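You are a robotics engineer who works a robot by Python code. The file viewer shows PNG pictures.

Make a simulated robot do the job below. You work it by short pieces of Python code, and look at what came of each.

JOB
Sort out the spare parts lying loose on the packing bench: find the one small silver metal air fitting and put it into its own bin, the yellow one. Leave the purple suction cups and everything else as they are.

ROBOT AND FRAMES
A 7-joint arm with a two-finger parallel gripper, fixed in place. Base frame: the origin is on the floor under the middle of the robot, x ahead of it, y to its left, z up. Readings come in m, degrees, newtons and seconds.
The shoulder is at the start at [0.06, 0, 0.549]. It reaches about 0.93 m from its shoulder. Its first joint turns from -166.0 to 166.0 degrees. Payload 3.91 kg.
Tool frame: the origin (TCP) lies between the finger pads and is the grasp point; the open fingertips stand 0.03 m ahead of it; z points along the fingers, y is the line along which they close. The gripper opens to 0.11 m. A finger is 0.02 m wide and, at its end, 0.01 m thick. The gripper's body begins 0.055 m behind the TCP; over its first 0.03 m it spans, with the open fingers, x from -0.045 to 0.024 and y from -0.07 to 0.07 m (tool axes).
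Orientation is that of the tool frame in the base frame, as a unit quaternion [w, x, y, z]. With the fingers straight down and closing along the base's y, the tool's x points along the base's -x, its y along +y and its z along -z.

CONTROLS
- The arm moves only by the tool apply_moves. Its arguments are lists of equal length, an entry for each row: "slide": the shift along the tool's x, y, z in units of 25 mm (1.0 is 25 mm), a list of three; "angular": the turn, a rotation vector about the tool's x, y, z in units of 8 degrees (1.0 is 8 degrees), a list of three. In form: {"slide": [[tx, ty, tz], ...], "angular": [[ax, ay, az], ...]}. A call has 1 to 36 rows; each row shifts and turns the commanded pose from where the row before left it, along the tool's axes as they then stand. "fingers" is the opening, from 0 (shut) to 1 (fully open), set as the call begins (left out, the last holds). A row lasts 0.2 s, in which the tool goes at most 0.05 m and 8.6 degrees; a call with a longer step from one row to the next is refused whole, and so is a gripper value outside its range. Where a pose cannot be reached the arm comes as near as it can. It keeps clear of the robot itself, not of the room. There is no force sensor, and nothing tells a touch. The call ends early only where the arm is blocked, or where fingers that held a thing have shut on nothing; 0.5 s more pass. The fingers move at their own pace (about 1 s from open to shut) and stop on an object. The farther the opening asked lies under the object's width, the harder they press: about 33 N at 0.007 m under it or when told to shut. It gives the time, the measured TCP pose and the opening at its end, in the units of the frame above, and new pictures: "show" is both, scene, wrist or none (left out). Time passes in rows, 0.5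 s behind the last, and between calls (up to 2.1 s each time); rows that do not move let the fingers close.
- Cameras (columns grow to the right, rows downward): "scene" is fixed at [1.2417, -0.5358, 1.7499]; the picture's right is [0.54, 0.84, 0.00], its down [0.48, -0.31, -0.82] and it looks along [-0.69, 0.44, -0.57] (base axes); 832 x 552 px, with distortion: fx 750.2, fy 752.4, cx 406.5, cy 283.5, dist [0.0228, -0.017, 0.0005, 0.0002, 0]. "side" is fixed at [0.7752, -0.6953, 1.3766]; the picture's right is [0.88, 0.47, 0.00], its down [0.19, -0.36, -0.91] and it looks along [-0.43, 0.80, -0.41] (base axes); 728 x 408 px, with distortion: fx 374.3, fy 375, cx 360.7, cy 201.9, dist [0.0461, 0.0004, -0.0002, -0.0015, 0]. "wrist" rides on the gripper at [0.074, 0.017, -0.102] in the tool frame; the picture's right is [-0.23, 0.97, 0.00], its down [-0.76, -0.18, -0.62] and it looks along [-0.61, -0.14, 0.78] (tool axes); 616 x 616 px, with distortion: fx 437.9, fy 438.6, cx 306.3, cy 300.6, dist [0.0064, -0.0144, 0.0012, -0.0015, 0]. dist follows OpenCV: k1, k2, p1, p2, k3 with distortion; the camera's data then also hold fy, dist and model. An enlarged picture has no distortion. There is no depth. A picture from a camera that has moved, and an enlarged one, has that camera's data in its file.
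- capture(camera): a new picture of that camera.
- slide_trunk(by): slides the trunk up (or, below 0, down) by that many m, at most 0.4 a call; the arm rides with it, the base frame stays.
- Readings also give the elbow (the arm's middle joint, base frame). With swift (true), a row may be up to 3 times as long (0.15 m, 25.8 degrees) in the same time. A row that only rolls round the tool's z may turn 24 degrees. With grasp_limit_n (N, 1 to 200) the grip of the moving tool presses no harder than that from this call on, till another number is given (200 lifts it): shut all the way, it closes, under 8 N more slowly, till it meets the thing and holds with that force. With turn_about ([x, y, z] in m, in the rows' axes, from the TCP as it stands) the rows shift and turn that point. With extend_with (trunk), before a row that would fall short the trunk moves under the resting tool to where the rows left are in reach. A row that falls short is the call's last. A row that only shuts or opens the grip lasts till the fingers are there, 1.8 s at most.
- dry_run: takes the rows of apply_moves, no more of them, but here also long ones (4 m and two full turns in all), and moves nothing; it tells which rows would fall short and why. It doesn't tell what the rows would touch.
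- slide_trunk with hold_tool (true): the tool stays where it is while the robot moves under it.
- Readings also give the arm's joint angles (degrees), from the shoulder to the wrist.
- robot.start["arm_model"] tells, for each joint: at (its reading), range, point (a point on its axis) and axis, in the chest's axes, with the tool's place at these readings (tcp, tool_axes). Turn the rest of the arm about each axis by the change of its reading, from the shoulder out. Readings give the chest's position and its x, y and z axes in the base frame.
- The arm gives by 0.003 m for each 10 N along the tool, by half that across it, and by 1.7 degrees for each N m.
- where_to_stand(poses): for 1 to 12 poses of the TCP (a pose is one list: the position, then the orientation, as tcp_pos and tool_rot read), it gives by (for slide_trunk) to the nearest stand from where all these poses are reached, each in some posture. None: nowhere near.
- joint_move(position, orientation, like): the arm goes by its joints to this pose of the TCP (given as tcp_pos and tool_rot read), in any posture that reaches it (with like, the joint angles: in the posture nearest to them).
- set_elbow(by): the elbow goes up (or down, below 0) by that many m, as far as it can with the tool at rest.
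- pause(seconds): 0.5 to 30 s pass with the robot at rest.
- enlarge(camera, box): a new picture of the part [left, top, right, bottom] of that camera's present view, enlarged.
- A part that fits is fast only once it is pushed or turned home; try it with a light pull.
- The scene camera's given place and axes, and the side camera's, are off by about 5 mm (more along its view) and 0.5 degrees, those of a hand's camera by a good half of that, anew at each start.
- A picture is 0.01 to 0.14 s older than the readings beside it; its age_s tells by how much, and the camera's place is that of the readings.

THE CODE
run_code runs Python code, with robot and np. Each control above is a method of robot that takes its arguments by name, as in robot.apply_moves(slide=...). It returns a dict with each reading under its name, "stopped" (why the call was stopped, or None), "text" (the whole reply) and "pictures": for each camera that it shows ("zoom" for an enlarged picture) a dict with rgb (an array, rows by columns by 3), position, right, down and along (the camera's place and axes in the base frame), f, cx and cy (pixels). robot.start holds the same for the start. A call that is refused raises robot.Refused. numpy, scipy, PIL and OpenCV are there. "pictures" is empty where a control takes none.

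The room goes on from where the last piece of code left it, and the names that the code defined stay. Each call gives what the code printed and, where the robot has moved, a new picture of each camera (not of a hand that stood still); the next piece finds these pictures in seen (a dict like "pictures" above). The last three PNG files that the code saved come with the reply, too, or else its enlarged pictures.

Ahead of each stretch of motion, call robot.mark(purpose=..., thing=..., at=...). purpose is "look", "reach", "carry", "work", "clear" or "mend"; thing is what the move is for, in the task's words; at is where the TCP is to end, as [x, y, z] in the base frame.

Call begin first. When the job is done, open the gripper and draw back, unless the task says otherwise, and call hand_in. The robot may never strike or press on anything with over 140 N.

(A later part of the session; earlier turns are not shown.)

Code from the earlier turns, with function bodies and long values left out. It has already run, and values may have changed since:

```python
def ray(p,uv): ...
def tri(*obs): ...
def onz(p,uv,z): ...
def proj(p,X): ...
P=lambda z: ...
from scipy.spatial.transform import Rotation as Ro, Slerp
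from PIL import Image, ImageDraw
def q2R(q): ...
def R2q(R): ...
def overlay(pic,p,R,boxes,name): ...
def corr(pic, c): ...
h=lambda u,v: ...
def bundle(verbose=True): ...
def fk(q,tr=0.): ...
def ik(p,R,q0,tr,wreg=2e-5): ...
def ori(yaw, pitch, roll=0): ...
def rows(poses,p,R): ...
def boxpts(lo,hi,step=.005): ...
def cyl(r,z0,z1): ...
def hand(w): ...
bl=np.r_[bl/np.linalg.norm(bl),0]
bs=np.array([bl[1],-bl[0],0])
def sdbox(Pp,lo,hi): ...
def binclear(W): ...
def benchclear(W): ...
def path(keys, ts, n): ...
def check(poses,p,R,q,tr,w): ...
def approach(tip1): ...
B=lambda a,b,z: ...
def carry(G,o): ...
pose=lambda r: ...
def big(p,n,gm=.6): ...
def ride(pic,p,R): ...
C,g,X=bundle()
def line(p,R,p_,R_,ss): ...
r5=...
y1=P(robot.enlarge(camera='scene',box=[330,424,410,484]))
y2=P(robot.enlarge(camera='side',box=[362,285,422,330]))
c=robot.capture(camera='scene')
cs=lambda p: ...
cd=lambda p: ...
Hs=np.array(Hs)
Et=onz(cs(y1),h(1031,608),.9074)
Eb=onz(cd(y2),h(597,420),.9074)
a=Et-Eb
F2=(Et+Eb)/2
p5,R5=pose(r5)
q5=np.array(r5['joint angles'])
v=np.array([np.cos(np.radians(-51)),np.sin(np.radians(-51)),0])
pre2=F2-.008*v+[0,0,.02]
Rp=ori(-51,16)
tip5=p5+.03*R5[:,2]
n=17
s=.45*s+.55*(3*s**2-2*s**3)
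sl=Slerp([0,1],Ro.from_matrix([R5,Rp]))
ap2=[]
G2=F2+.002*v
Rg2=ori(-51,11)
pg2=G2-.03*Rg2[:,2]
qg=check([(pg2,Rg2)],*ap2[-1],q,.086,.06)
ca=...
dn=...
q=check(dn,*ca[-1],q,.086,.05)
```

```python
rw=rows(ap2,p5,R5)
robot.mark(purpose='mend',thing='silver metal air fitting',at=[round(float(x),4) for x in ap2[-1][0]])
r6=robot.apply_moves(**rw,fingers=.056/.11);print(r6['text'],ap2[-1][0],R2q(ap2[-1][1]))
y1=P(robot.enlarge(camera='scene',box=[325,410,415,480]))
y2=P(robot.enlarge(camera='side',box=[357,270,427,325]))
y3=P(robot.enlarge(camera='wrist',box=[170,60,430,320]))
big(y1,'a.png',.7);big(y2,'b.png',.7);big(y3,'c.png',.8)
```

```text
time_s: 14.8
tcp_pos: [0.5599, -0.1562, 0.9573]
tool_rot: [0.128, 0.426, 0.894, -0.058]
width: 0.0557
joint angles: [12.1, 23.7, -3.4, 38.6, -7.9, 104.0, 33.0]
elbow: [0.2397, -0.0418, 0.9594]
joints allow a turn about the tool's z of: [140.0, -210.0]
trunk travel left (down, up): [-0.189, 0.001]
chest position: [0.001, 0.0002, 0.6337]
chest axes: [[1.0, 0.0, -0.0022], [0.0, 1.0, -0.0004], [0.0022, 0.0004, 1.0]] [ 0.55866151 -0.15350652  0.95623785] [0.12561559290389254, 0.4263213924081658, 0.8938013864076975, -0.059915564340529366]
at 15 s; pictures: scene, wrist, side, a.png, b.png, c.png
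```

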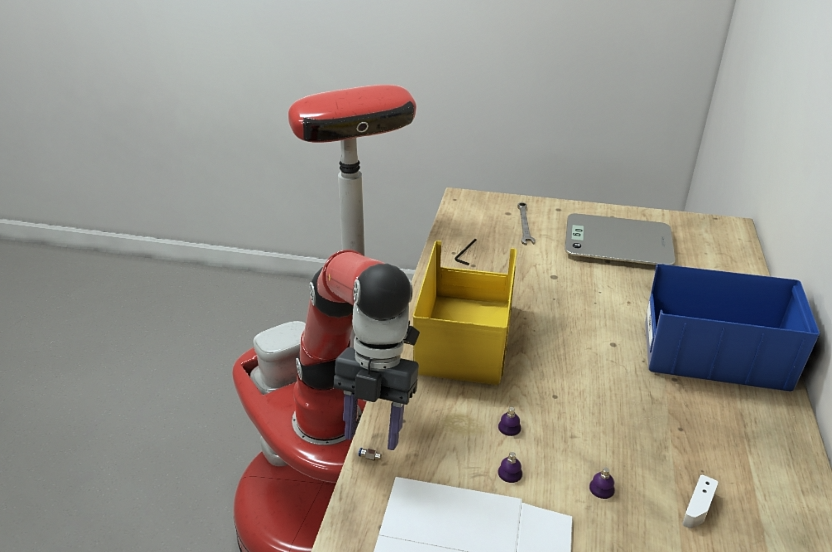

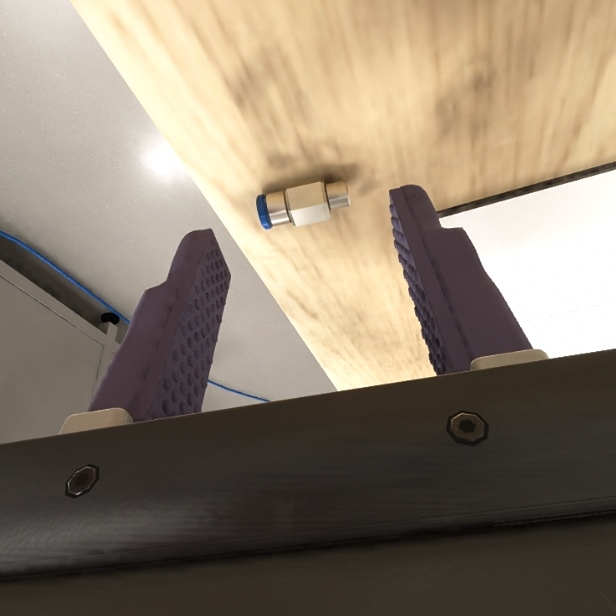

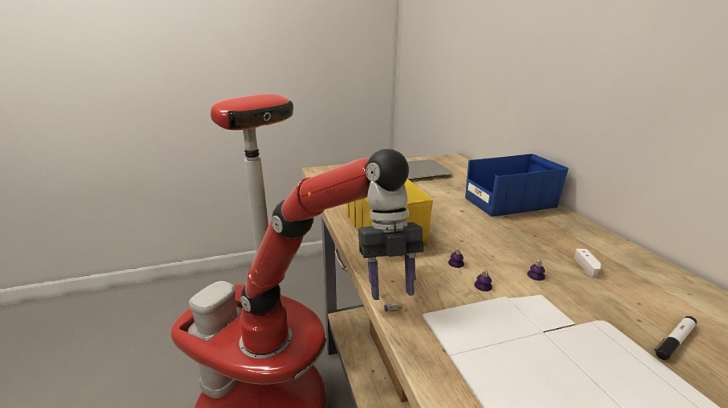

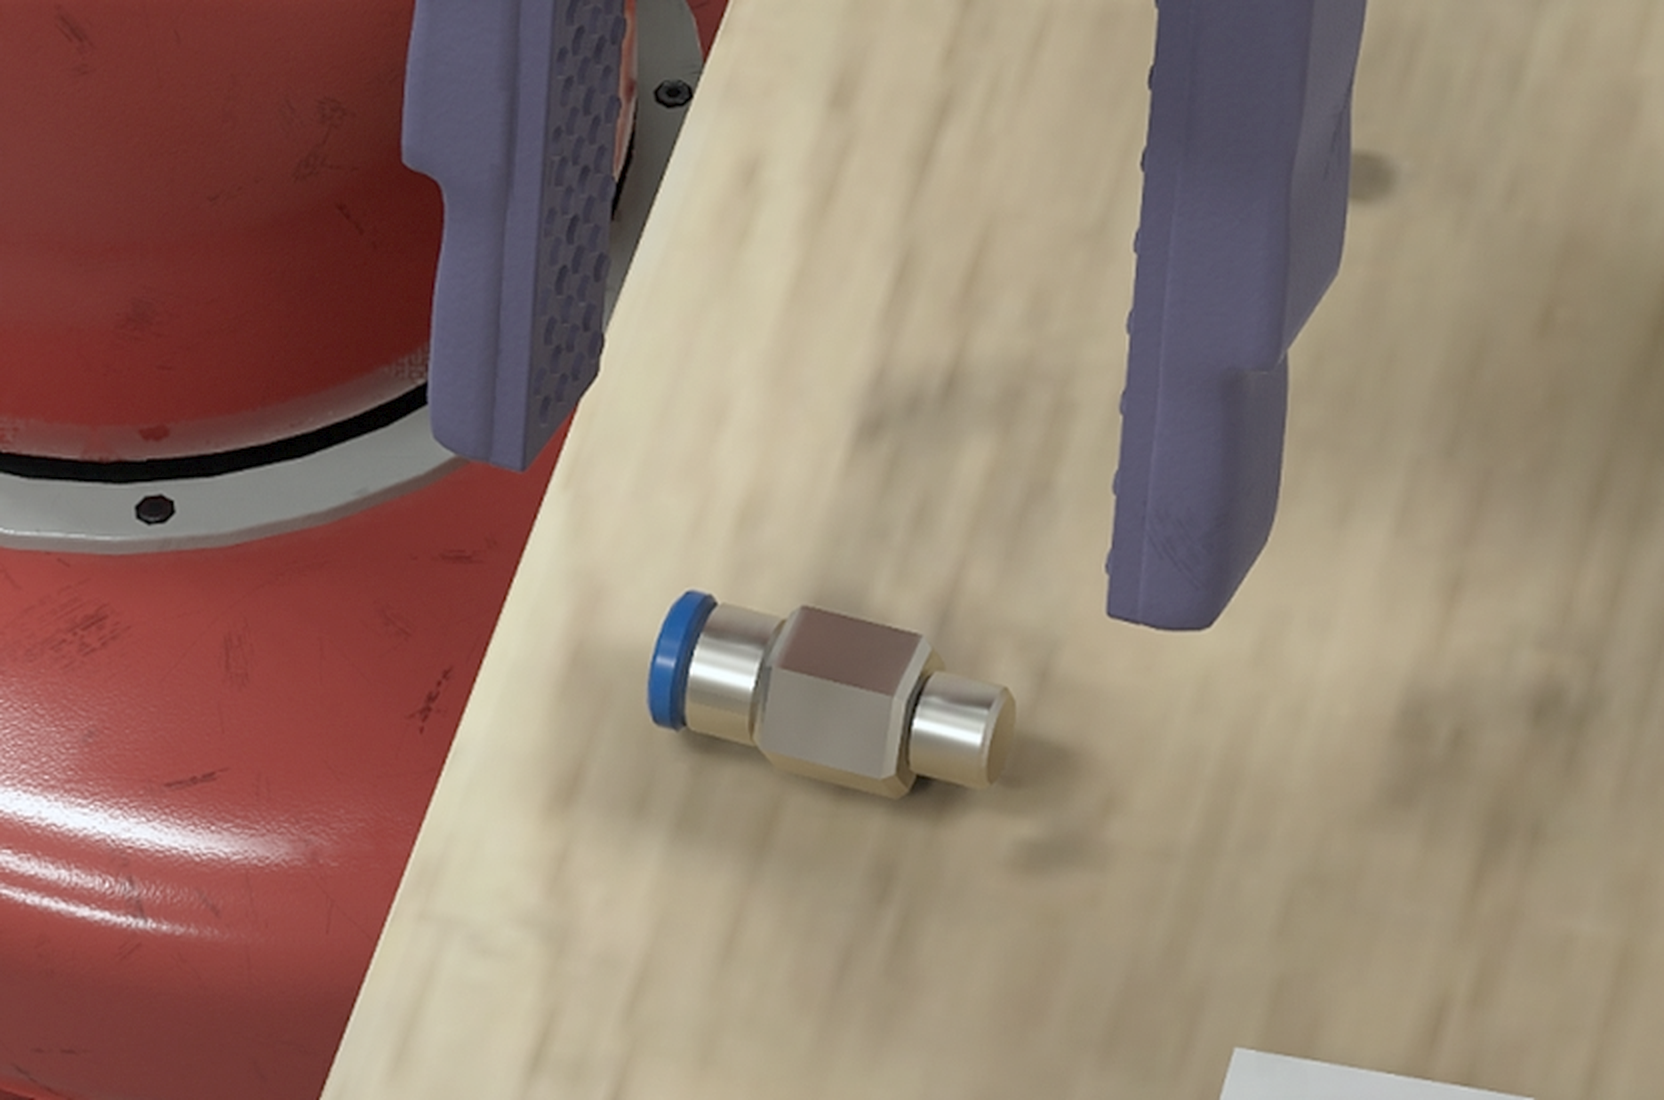

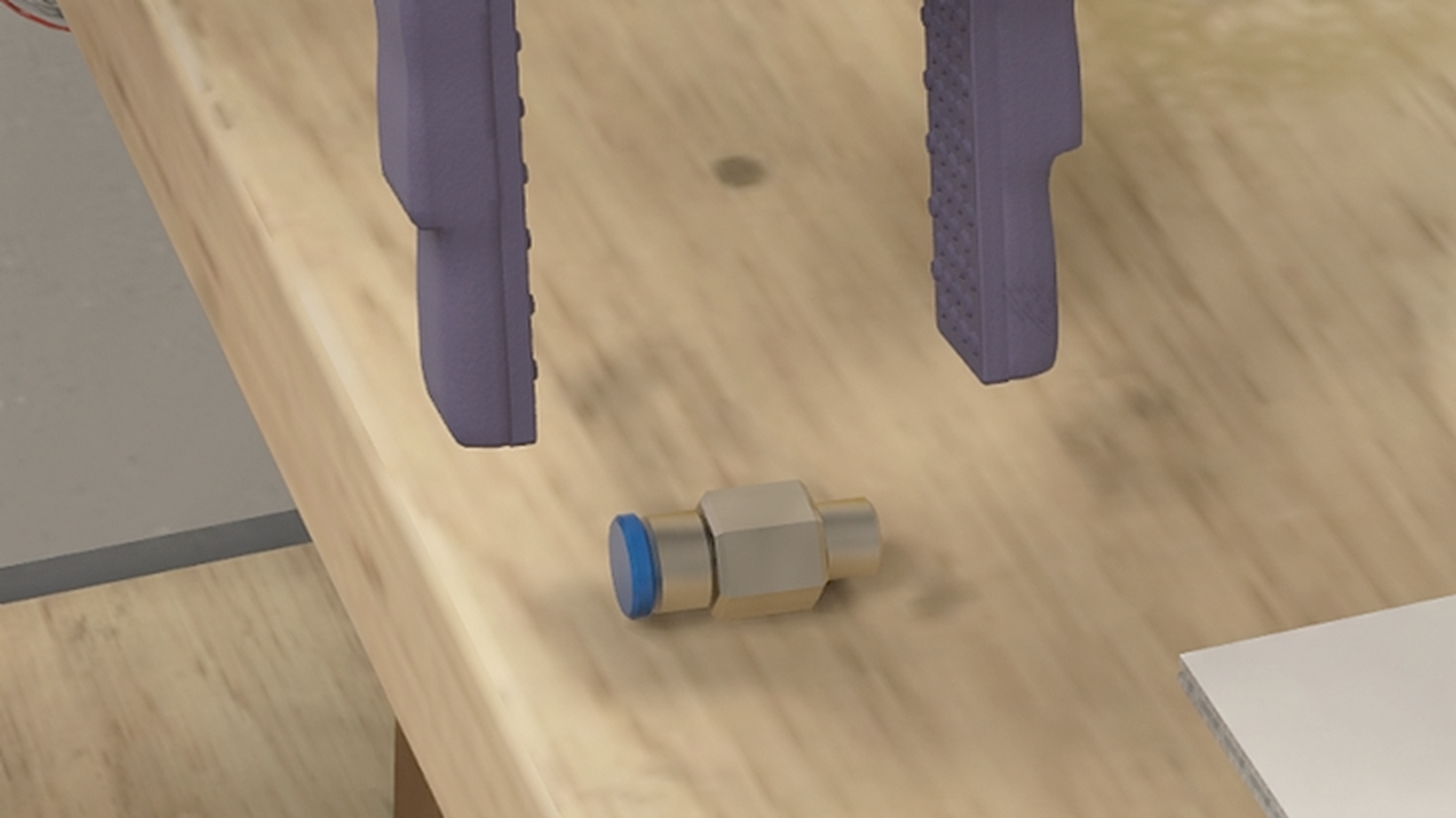

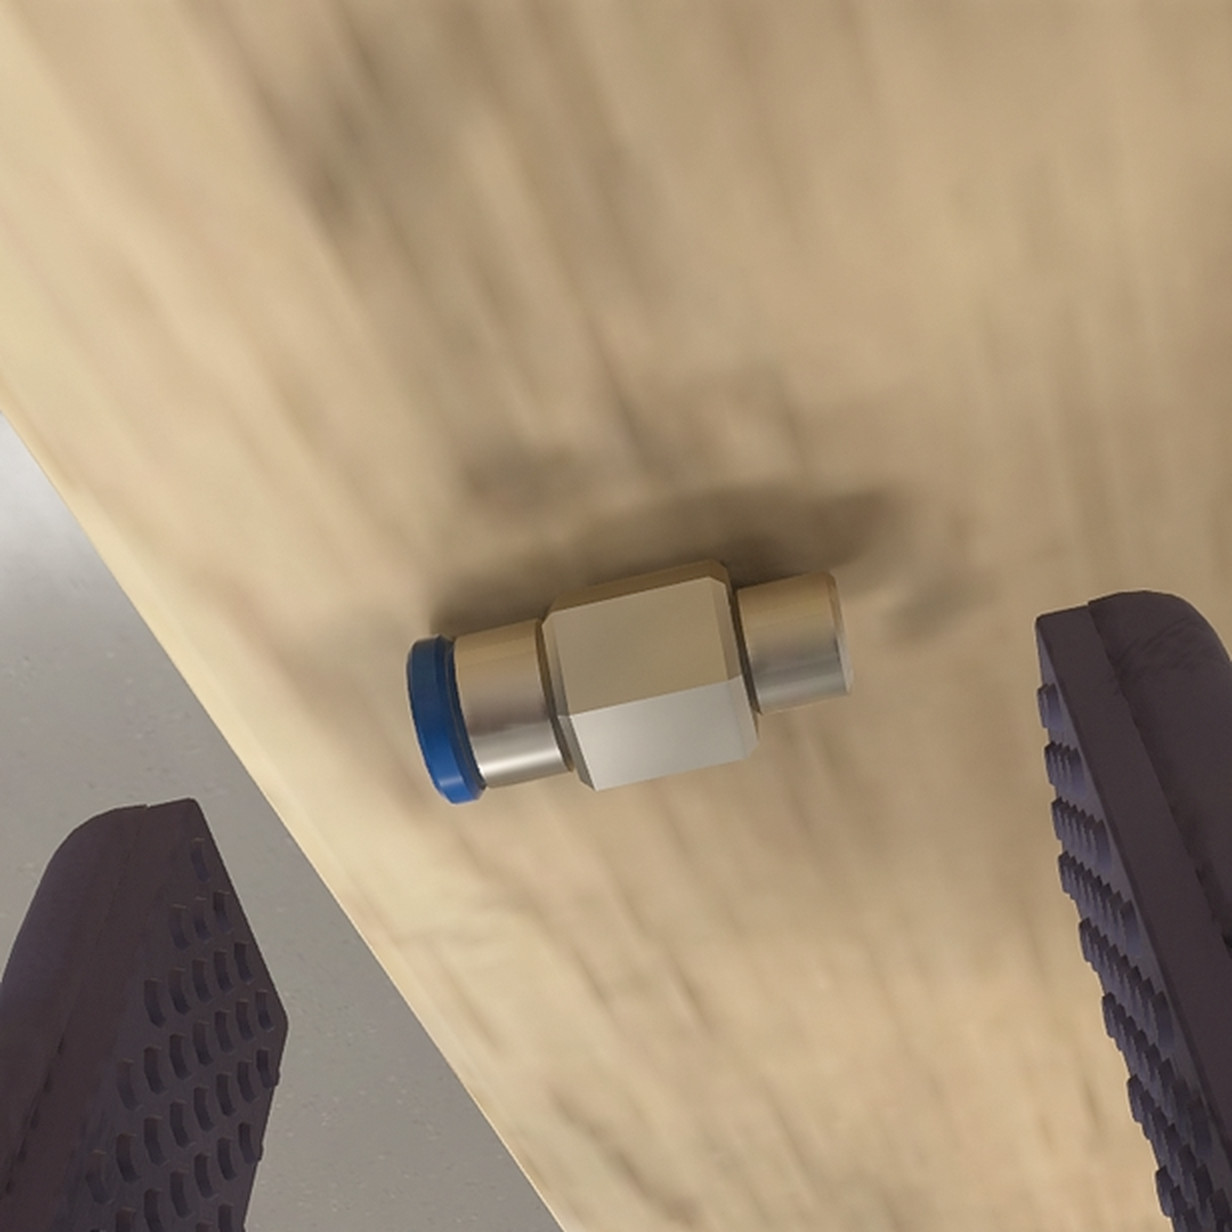

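```python
p6,R6=pose(r6);w=.0557;D=[]
for (sx,sy),a,b in [((-1,-1),(524,472),(537,443)),((-1,1),(1106,616),(984,385))]:
    x,e=tri((cs(y1),h(*a)),(cd(y2),h(*b)));m=p6+R6@np.array([sx*(.01+g[0]),sy*(w/2+g[1]),.03+g[2]]);print(x,e,m.round(4),(x-m).round(4));D.append(x-m)
p6v=p6+np.mean(D,0)
yw=corr(ride(y3,p6v,R6),C['wrist'])
for x,uv in zip(Hs,[(568,715),(730,680),(595,789),(745,756)]): print(x,(proj(yw,x)*2+.5).round(0),uv,onz(yw,h(*uv),.9141))
print(np.degrees(np.arctan2(R6[1,1],R6[0,1])),np.degrees(np.arcsin(R6[2,1])))
```

```text
[ 0.5484 -0.1867  0.931 ] [0.0001, 0.0001] [ 0.5486 -0.1878  0.9316] [-0.0002  0.0011 -0.0006]
[ 0.593  -0.1507  0.9314] [0.0, 0.0] [ 0.5933 -0.1515  0.9319] [-0.0003  0.0008 -0.0005]
[ 0.5628 -0.1658  0.914 ] [572. 721.] (568, 715) [ 0.5622 -0.1653  0.9141]
[ 0.5719 -0.1582  0.914 ] [728. 686.] (730, 680) [ 0.5717 -0.1576  0.9141]
[ 0.5676 -0.1719  0.914 ] [596. 794.] (595, 789) [ 0.5673 -0.1713  0.9141]
[ 0.577  -0.1645  0.9142] [748. 765.] (745, 756) [ 0.5764 -0.1638  0.9141]
39.086947183845965 0.3065074811135838
at 15 s; pictures: none, as the robot has not moved
```

```python
G2=F2+.0012*v;G2[2]=.9034;Rg2=ori(-51,11);pg2=G2-.03*Rg2[:,2]
ds=line(p6v,R6,pg2,Rg2,[.2,.47,.73,.91,1])
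rw=rows(ds,p6v,R6);dr=robot.dry_run(**rw)['text'];print(dr)
if 'every row is in reach' in dr:
    robot.mark(purpose='mend',thing='silver metal air fitting',at=[round(float(x),4) for x in pg2])
    r7=robot.apply_moves(**rw);print(r7['text'],pg2,R2q(Rg2))
    y1=P(robot.enlarge(camera='scene',box=[325,418,415,488]))
    y2=P(robot.enlarge(camera='side',box=[357,275,427,330]))
    y3=P(robot.enlarge(camera='wrist',box=[170,100,430,360]))
    big(y1,'a.png',.7);big(y2,'b.png',.7);big(y3,'c.png',.8)
```

```text
every row is in reach
time_s: 16.1
tcp_pos: [0.5663, -0.163, 0.9344]
tool_rot: [0.084, 0.427, 0.899, -0.045]
width: 0.0557
joint angles: [14.1, 27.1, -3.0, 36.8, -5.4, 107.1, 32.2]
elbow: [0.26, -0.0509, 0.9492]
joints allow a turn about the tool's z of: [140.0, -210.0]
trunk travel left (down, up): [-0.189, 0.001]
chest position: [0.0012, 0.0001, 0.6337]
chest axes: [[1.0, 0.0, -0.0026], [0.0, 1.0, -0.0002], [0.0026, 0.0002, 1.0]] [ 0.56605278 -0.16263398  0.93284882] [0.08650896579219272, 0.42852910911786146, 0.8984299607440104, -0.04126266004189804]
at 16 s; pictures: scene, wrist, side, a.png, b.png, c.png
```

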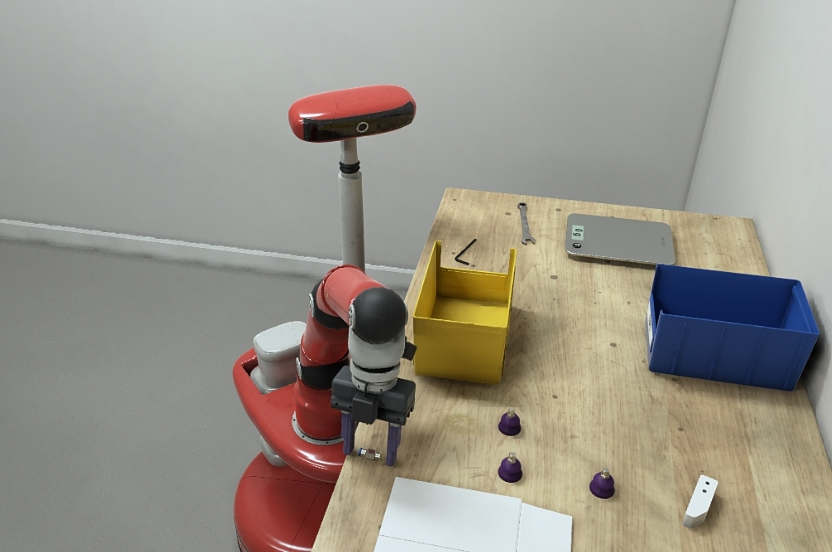

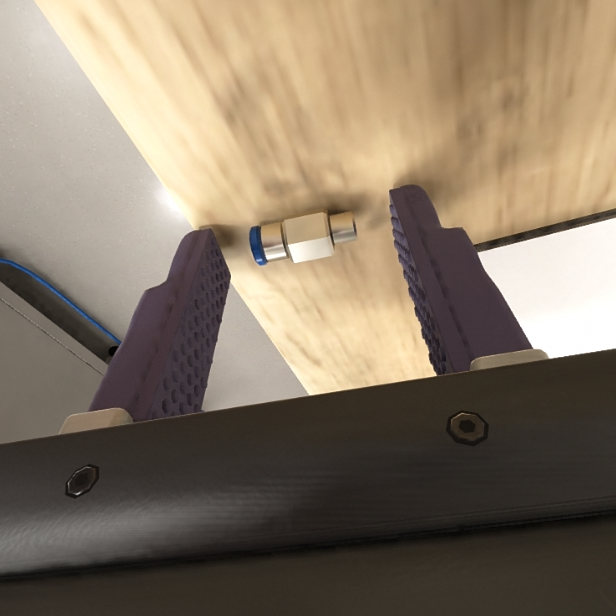

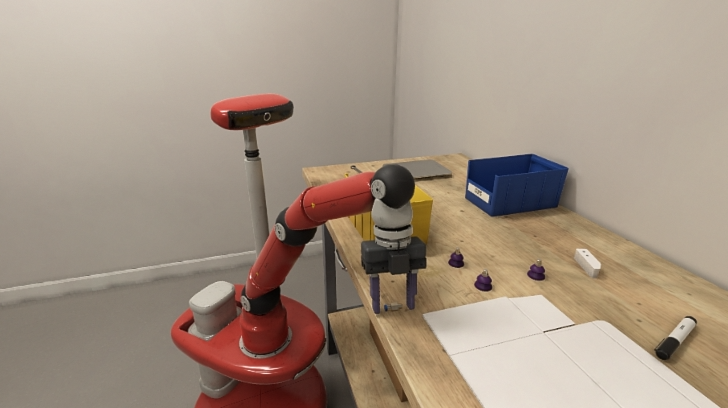

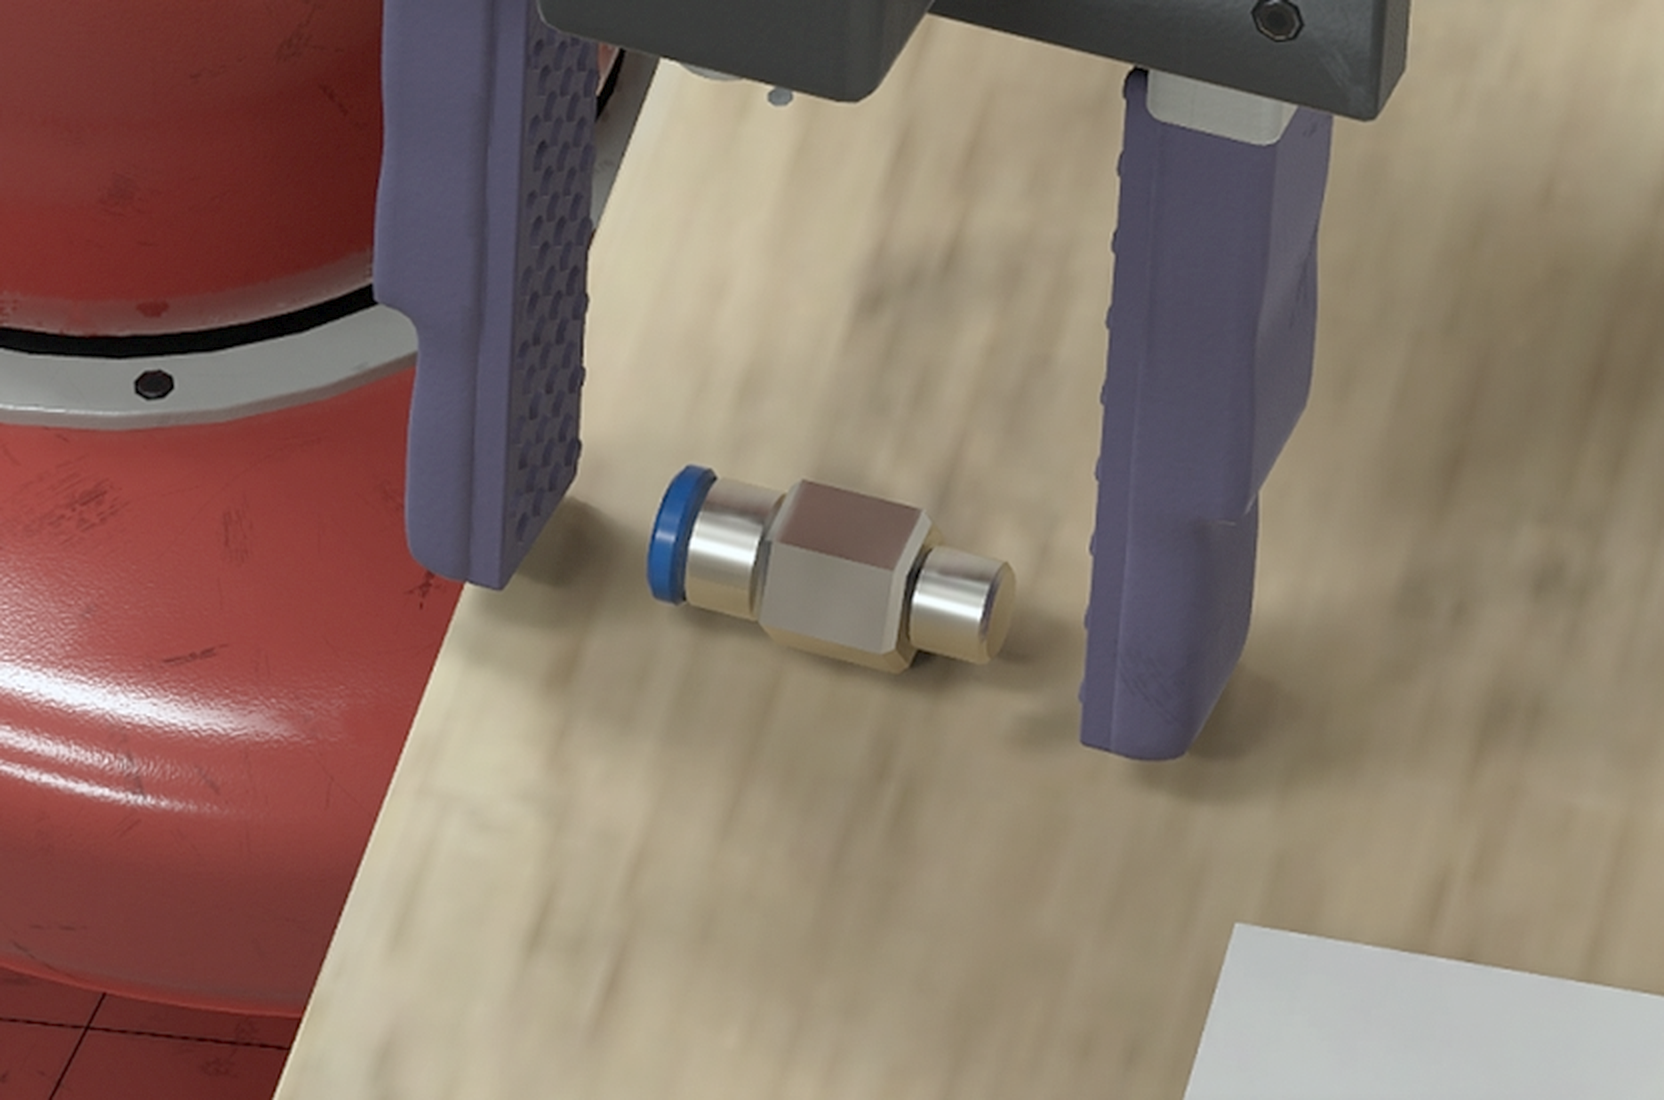

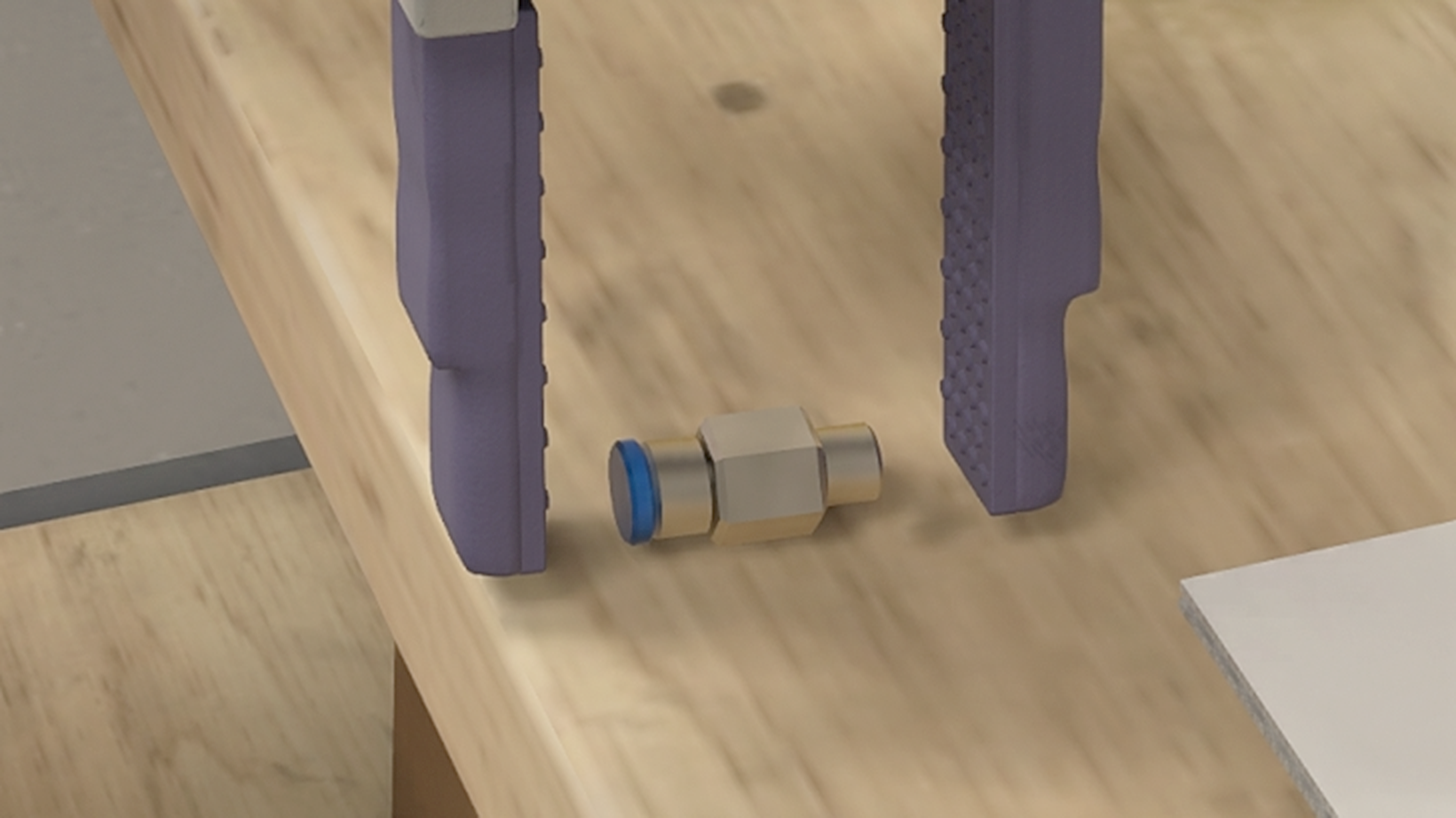

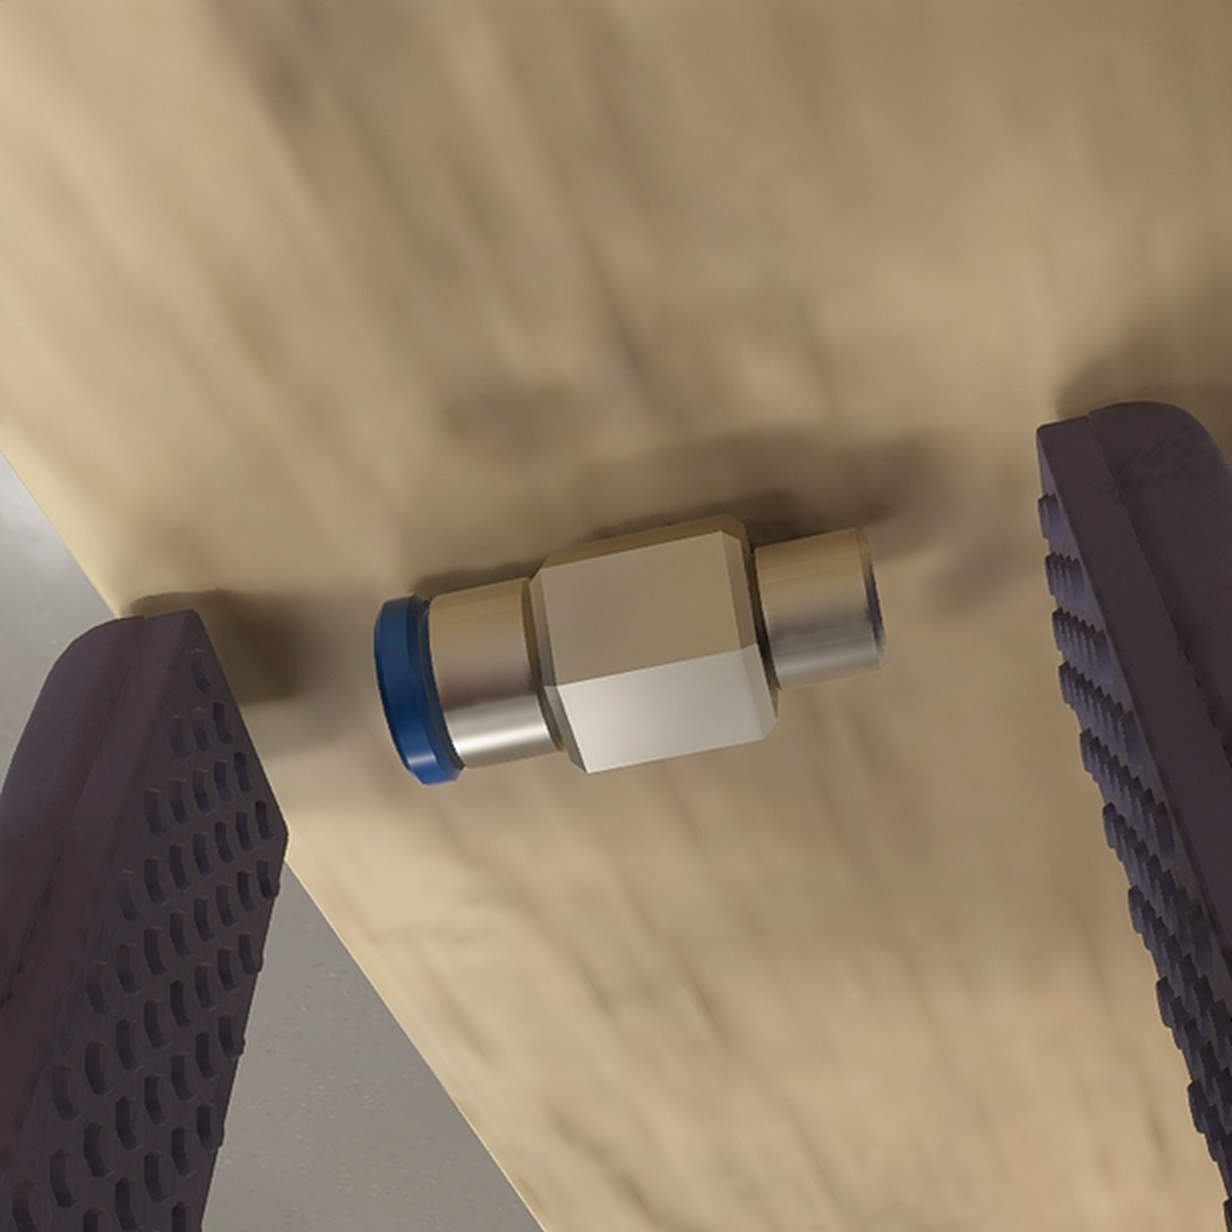

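```python
p7,R7=pose(r7);D=[]
for (sx,sy),a,b in [((-1,-1),(500,591),(546,570)),((-1,1),(1080,745),(991,516))]:
    x,e=tri((cs(y1),h(*a)),(cd(y2),h(*b)));m=p7+R7@np.array([sx*(.01+g[0]),sy*(w/2+g[1]),.03+g[2]]);print(x,e,m.round(4),(x-m).round(4));D.append(x-m)
p7v=p7+np.mean(D,0)
print('low corners',[(p7v+R7@[.01,sy*.02,.03]).round(4) for sy in (-1,1)])
print('ends in tool',R7.T@(Et-p7v),R7.T@(Eb-p7v))
yw=corr(ride(y3,p7v,R7),C['wrist'])
for x,uv in zip(Hs,[(555,686),(741,650),(587,772),(763,738)]): print(x,(proj(yw,x)*2+.5).round(0),uv)
```

```text
[ 0.5534 -0.1933  0.9067] [0.0, 0.0] [ 0.5533 -0.1929  0.9076] [ 0.0001 -0.0004 -0.0009]
[ 0.5979 -0.157   0.9058] [0.0, 0.0] [ 0.5979 -0.1566  0.9071] [ 0.     -0.0004 -0.0013]
low corners [array([ 0.548 , -0.173 ,  0.9021]), array([ 0.5791, -0.1477,  0.9018])]
ends in tool [0.0010991  0.01711283 0.02601745] [ 0.00135318 -0.01624397  0.0262802 ]
[ 0.5628 -0.1658  0.914 ] [560. 686.] (555, 686)
[ 0.5719 -0.1582  0.914 ] [741. 648.] (741, 650)
[ 0.5676 -0.1719  0.914 ] [588. 770.] (587, 772)
[ 0.577  -0.1645  0.9142] [764. 741.] (763, 738)
at 16 s; pictures: none, as the robot has not moved
```

```python
G3=F2+.0015*v;G3[2]=.9022;Rg3=ori(-51,9.3);pg3=G3-.03*Rg3[:,2]
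rw=rows(line(p7v,R7,pg3,Rg3,[1]),p7v,R7);dr=robot.dry_run(**rw)['text'];print(dr,rw)
if 'every row is in reach' in dr:
    robot.mark(purpose='mend',thing='silver metal air fitting',at=[round(float(x),4) for x in pg3])
    r8=robot.apply_moves(**rw,fingers=.041/.11);print(r8['text'])
    r9=robot.apply_moves(slide=[[0,0,0]],angular=[[0,0,0]],fingers=0,grasp_limit_n=15);print(r9['text'])
    y1=P(robot.enlarge(camera='scene',box=[325,418,415,488]))
    y2=P(robot.enlarge(camera='side',box=[357,275,427,330]))
    y3=P(robot.enlarge(camera='wrist',box=[200,130,400,330]));yg=y3
```

```text
every row is in reach {'slide': [[-0.00448849308739368, 0.008737740709900894, 0.062076003860112534]], 'angular': [[-0.0617070395031225, 0.20334660702830362, 0.028385769804740335]]}
time_s: 16.9
tcp_pos: [0.5662, -0.1638, 0.9308]
tool_rot: [0.073, 0.433, 0.898, -0.031]
width: 0.0405
joint angles: [15.0, 28.2, -2.6, 35.0, -3.8, 108.8, 32.8]
elbow: [0.264, -0.0556, 0.9449]
joints allow a turn about the tool's z of: [140.0, -210.0]
trunk travel left (down, up): [-0.189, 0.001]
chest position: [0.0012, 0.0002, 0.6337]
chest axes: [[1.0, 0.0, -0.0025], [0.0, 1.0, -0.0003], [0.0025, 0.0003, 1.0]]
time_s: 18.2
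tcp_pos: [0.5661, -0.1638, 0.9311]
tool_rot: [0.073, 0.431, 0.899, -0.033]
width: 0.0323
joint angles: [14.9, 28.5, -2.6, 34.6, -3.9, 109.2, 32.7]
elbow: [0.2632, -0.0588, 0.9434]
joints allow a turn about the tool's z of: [140.0, -210.0]
trunk travel left (down, up): [-0.189, 0.001]
chest position: [0.001, 0.0002, 0.6337]
chest axes: [[1.0, 0.0, -0.0022], [0.0, 1.0, -0.0004], [0.0022, 0.0004, 1.0]]
at 18 s; pictures: scene, wrist, side, 101_zoom.png, 102_zoom.png, 103_zoom.png
```

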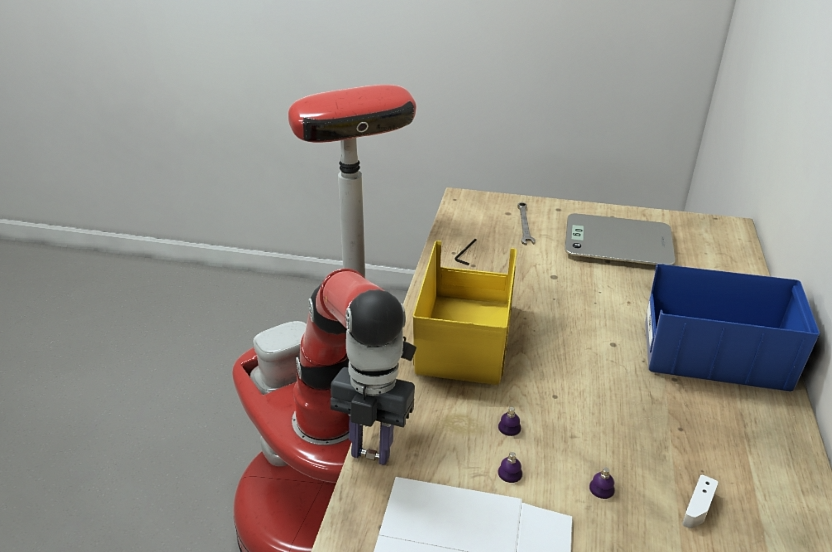

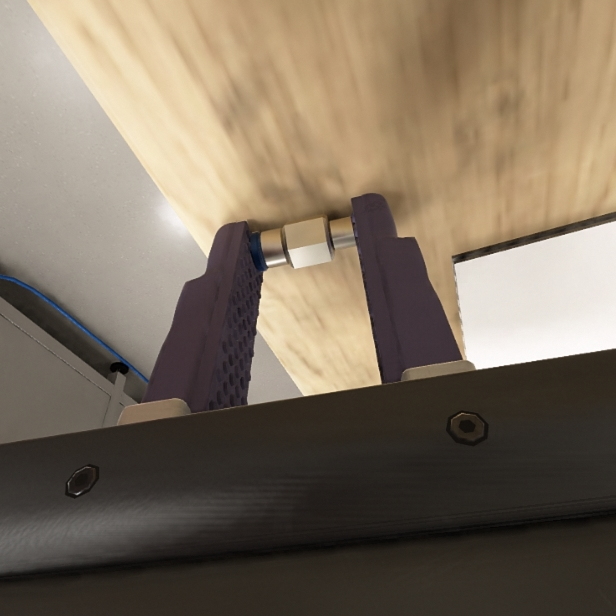

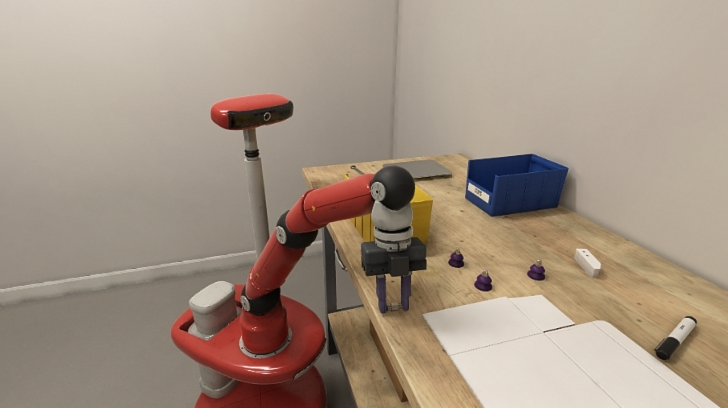

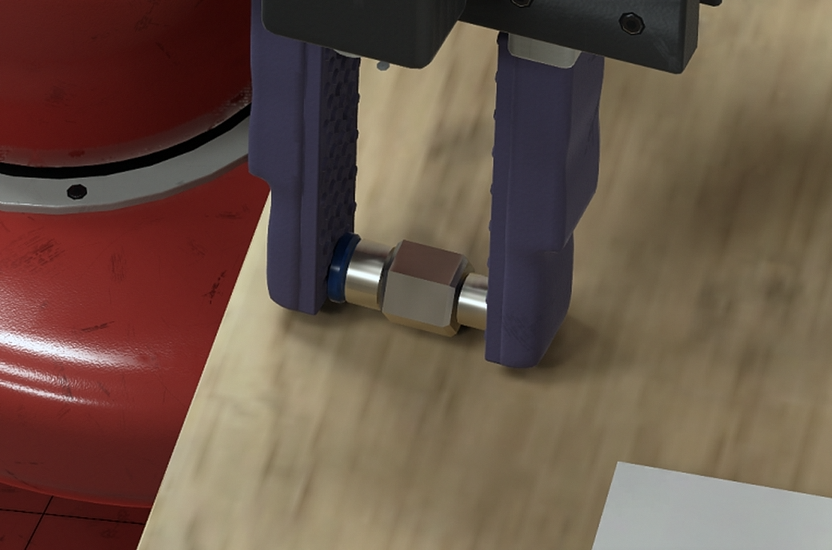

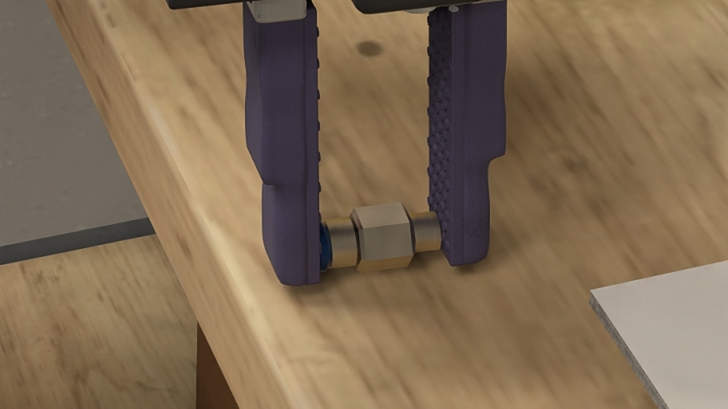

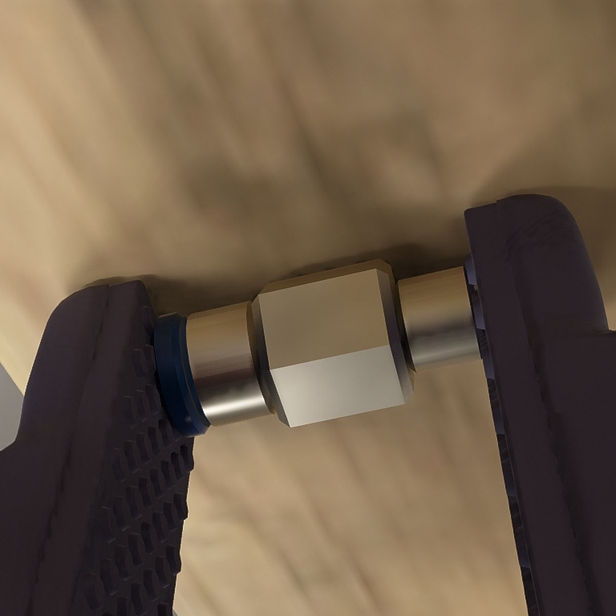

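```python
p9,R9=pose(r9);q9=np.array(r9['joint angles']);G9=p9+.03*R9[:,2]
def check(poses,p,R,q,tr,w):
    Hh=hand(w)
    for p2,R2 in poses:
        q,e=ik(p2,R2,q,tr);W=Hh@R2.T+p2;J=fk(q,tr)[2]
        A=np.linspace(J[1],J[3],40);A2=np.linspace(J[4],J[5],40)
        print((p2+.03*R2[:,2]).round(3),'step %.3f %.1f'%(np.linalg.norm(p2-p),np.degrees(Ro.from_matrix(R.T@R2).magnitude())),q.round(0),'err %.4f bench %.3f bin %.3f upper-axis %.3f fore-axis %.3f'%(e,benchclear(W).min(),binclear(W).min(),min(benchclear(A).min(),binclear(A).min()),binclear(A2).min()));p,R=p2,R2
    return q
k1=[*(G9+.010*bs+.010*bl+[0,0,.018]),-49,15,-2.5]
li=path([[*G9,-51,9.3,0],k1],[0,1],4)
q=check(li,p9,R9,q9,.086,.033);print()
def carry2(k1): return path([k1,[.555,-.095,.995,-24,27,-8],[.50,-.005,1.066,12,34,-3],[*B(0.004,-.01,1.05),46.6,27,4]],[0,.28,.6,1],24)
ca=carry2(k1)
q=check(ca,*li[-1],q,.086,.033);print()
dn=path([[*B(0.004,-.01,1.05),46.6,27,4],[*B(0.002,-.01,.985),46.6,17,2],[*B(-.005,-.01,.908),46.6,7,0]],[0,.48,1],11)
q=check(dn,*ca[-1],q,.086,.05)
print(robot.dry_run(**rows(li[1::2]+ca[1::2]+dn,p9,R9))['text'])
ya=P(robot.enlarge(camera='side',box=[225,150,435,330]))
J=fk(q9,.086)[2];im=Image.fromarray(ya['rgb']);d=ImageDraw.Draw(im);pc=cd(ya)
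for x,r in [(J[3],.06),(J[4],.055),((J[4]+J[5])/2,.05),(J[5],.05)]:
    c=proj(pc,x);rr=r*pc['f']/((x-pc['position'])@pc['along']);d.ellipse([c[0]-rr,c[1]-rr,c[0]+rr,c[1]+rr],outline='lime')
im.save('a.png')
```

```text
[ 0.569 -0.165  0.905] step 0.005 1.4 [ 15.  27.  -3.  36.  -4. 107.  32.] err 0.0000 bench 0.002 bin 0.058 upper-axis 0.114 fore-axis 0.097
[ 0.569 -0.16   0.91 ] step 0.007 2.0 [ 14.  25.  -3.  39.  -5. 105.  32.] err 0.0000 bench 0.007 bin 0.051 upper-axis 0.119 fore-axis 0.099
[ 0.569 -0.156  0.916] step 0.007 2.0 [ 13.  24.  -2.  41.  -5. 103.  33.] err 0.0000 bench 0.012 bin 0.044 upper-axis 0.124 fore-axis 0.101
[ 0.569 -0.153  0.919] step 0.004 1.2 [ 13.  23.  -2.  42.  -6. 101.  33.] err 0.0000 bench 0.015 bin 0.040 upper-axis 0.127 fore-axis 0.103

[ 0.569 -0.15   0.925] step 0.006 1.8 [ 13.  22.  -2.  43.  -5. 100.  32.] err 0.0000 bench 0.020 bin 0.036 upper-axis 0.129 fore-axis 0.106
[ 0.568 -0.146  0.932] step 0.008 2.4 [13. 21. -2. 44. -5. 99. 31.] err 0.0000 bench 0.026 bin 0.031 upper-axis 0.133 fore-axis 0.110
[ 0.568 -0.14   0.94 ] step 0.010 2.9 [13. 19. -1. 45. -5. 98. 29.] err 0.0000 bench 0.034 bin 0.028 upper-axis 0.137 fore-axis 0.116
[ 0.566 -0.133  0.95 ] step 0.012 3.4 [13. 18. -0. 46. -4. 96. 27.] err 0.0000 bench 0.043 bin 0.027 upper-axis 0.142 fore-axis 0.123
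[ 0.564 -0.125  0.96 ] step 0.013 3.8 [13. 16.  0. 46. -3. 95. 25.] err 0.0000 bench 0.053 bin 0.029 upper-axis 0.147 fore-axis 0.131
[ 0.562 -0.116  0.972] step 0.015 4.2 [13. 15.  1. 47. -2. 94. 22.] err 0.0000 bench 0.064 bin 0.032 upper-axis 0.151 fore-axis 0.139
[ 0.558 -0.105  0.984] step 0.016 4.6 [13. 13.  2. 47. -1. 93. 18.] err 0.0000 bench 0.075 bin 0.035 upper-axis 0.155 fore-axis 0.146
[ 0.555 -0.094  0.996] step 0.017 4.9 [13. 12.  3. 46.  1. 93. 15.] err 0.0000 bench 0.087 bin 0.043 upper-axis 0.158 fore-axis 0.153
[ 0.549 -0.081  1.01 ] step 0.019 5.5 [14. 12.  4. 45.  2. 94. 11.] err 0.0000 bench 0.101 bin 0.055 upper-axis 0.160 fore-axis 0.160
[ 0.541 -0.066  1.026] step 0.022 6.2 [14. 11.  5. 43.  4. 95.  6.] err 0.0000 bench 0.117 bin 0.066 upper-axis 0.162 fore-axis 0.167
[ 0.531 -0.051  1.042] step 0.023 6.6 [14. 10.  6. 41.  6. 97.  1.] err 0.0000 bench 0.133 bin 0.057 upper-axis 0.164 fore-axis 0.174
[ 0.519 -0.034  1.055] step 0.023 6.6 [14.  9.  7. 40.  8. 98. -4.] err 0.0000 bench 0.146 bin 0.045 upper-axis 0.165 fore-axis 0.181
[ 0.508 -0.018  1.064] step 0.021 6.3 [ 14.   9.   8.  39.  10. 100.  -8.] err 0.0000 bench 0.156 bin 0.038 upper-axis 0.167 fore-axis 0.185
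[ 0.498 -0.002  1.066] step 0.018 5.7 [ 14.   7.   9.  41.  12. 100. -12.] err 0.0000 bench 0.159 bin 0.036 upper-axis 0.171 fore-axis 0.189
[0.489 0.013 1.066] step 0.017 5.2 [ 14.   6.  10.  42.  13. 100. -16.] err 0.0000 bench 0.159 bin 0.035 upper-axis 0.174 fore-axis 0.191
[0.48  0.029 1.066] step 0.017 5.0 [ 14.   5.  11.  44.  14. 101. -19.] err 0.0000 bench 0.159 bin 0.034 upper-axis 0.176 fore-axis 0.191
[0.471 0.043 1.065] step 0.016 4.6 [ 13.   4.  12.  45.  15. 102. -22.] err 0.0000 bench 0.159 bin 0.033 upper-axis 0.177 fore-axis 0.191
[0.462 0.057 1.064] step 0.016 4.2 [ 12.   3.  12.  45.  15. 102. -25.] err 0.0000 bench 0.158 bin 0.035 upper-axis 0.178 fore-axis 0.190
[0.455 0.07  1.062] step 0.015 3.8 [ 11.   3.  13.  46.  15. 103. -27.] err 0.0000 bench 0.156 bin 0.040 upper-axis 0.179 fore-axis 0.189
[0.448 0.082 1.06 ] step 0.014 3.4 [ 10.   3.  14.  46.  15. 104. -28.] err 0.0000 bench 0.153 bin 0.048 upper-axis 0.179 fore-axis 0.187
[0.441 0.093 1.057] step 0.012 3.0 [  9.   2.  15.  47.  15. 104. -29.] err 0.0000 bench 0.150 bin 0.057 upper-axis 0.179 fore-axis 0.185
[0.436 0.102 1.055] step 0.011 2.5 [  8.   2.  16.  48.  14. 105. -30.] err 0.0000 bench 0.148 bin 0.064 upper-axis 0.179 fore-axis 0.183
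[0.431 0.109 1.052] step 0.009 2.0 [  8.   2.  17.  48.  13. 105. -31.] err 0.0000 bench 0.145 bin 0.066 upper-axis 0.179 fore-axis 0.181
[0.428 0.115 1.05 ] step 0.007 1.5 [  7.   2.  17.  48.  13. 105. -31.] err 0.0000 bench 0.143 bin 0.064 upper-axis 0.179 fore-axis 0.179

[0.428 0.115 1.044] step 0.006 1.0 [  7.   1.  17.  50.  12. 105. -31.] err 0.0000 bench 0.137 bin 0.061 upper-axis 0.180 fore-axis 0.177
[0.428 0.115 1.034] step 0.009 1.6 [  7.   1.  18.  52.  11. 105. -31.] err 0.0000 bench 0.127 bin 0.059 upper-axis 0.181 fore-axis 0.172
[0.428 0.115 1.022] step 0.012 2.0 [  7.   1.  18.  54.  11. 105. -32.] err 0.0000 bench 0.115 bin 0.054 upper-axis 0.182 fore-axis 0.166
[0.427 0.114 1.007] step 0.014 2.3 [  6.   0.  18.  57.  10. 104. -32.] err 0.0000 bench 0.101 bin 0.050 upper-axis 0.183 fore-axis 0.159
[0.427 0.114 0.991] step 0.016 2.4 [  6.  -0.  18.  60.   9. 104. -32.] err 0.0000 bench 0.086 bin 0.044 upper-axis 0.184 fore-axis 0.150
[0.426 0.113 0.974] step 0.017 2.4 [  6.  -0.  18.  63.   8. 103. -32.] err 0.0000 bench 0.069 bin 0.034 upper-axis 0.185 fore-axis 0.140
[0.425 0.112 0.957] step 0.017 2.3 [  6.  -1.  19.  66.   7. 103. -32.] err 0.0000 bench 0.053 bin 0.029 upper-axis 0.185 fore-axis 0.129
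[0.424 0.111 0.941] step 0.016 2.1 [  6.  -1.  19.  69.   6. 102. -32.] err 0.0000 bench 0.038 bin 0.028 upper-axis 0.186 fore-axis 0.118
[0.423 0.11  0.926] step 0.014 1.8 [  6.  -1.  19.  72.   5. 101. -32.] err 0.0000 bench 0.024 bin 0.024 upper-axis 0.186 fore-axis 0.108
[0.422 0.109 0.915] step 0.011 1.4 [  5.  -1.  19.  74.   5. 101. -32.] err 0.0000 bench 0.013 bin 0.017 upper-axis 0.187 fore-axis 0.100
[0.422 0.108 0.908] step 0.007 0.9 [  5.  -1.  19.  75.   4. 100. -32.] err 0.0000 bench 0.006 bin 0.012 upper-axis 0.187 fore-axis 0.095
every row is in reach
at 18 s; pictures: scene, wrist, side, a.png
```

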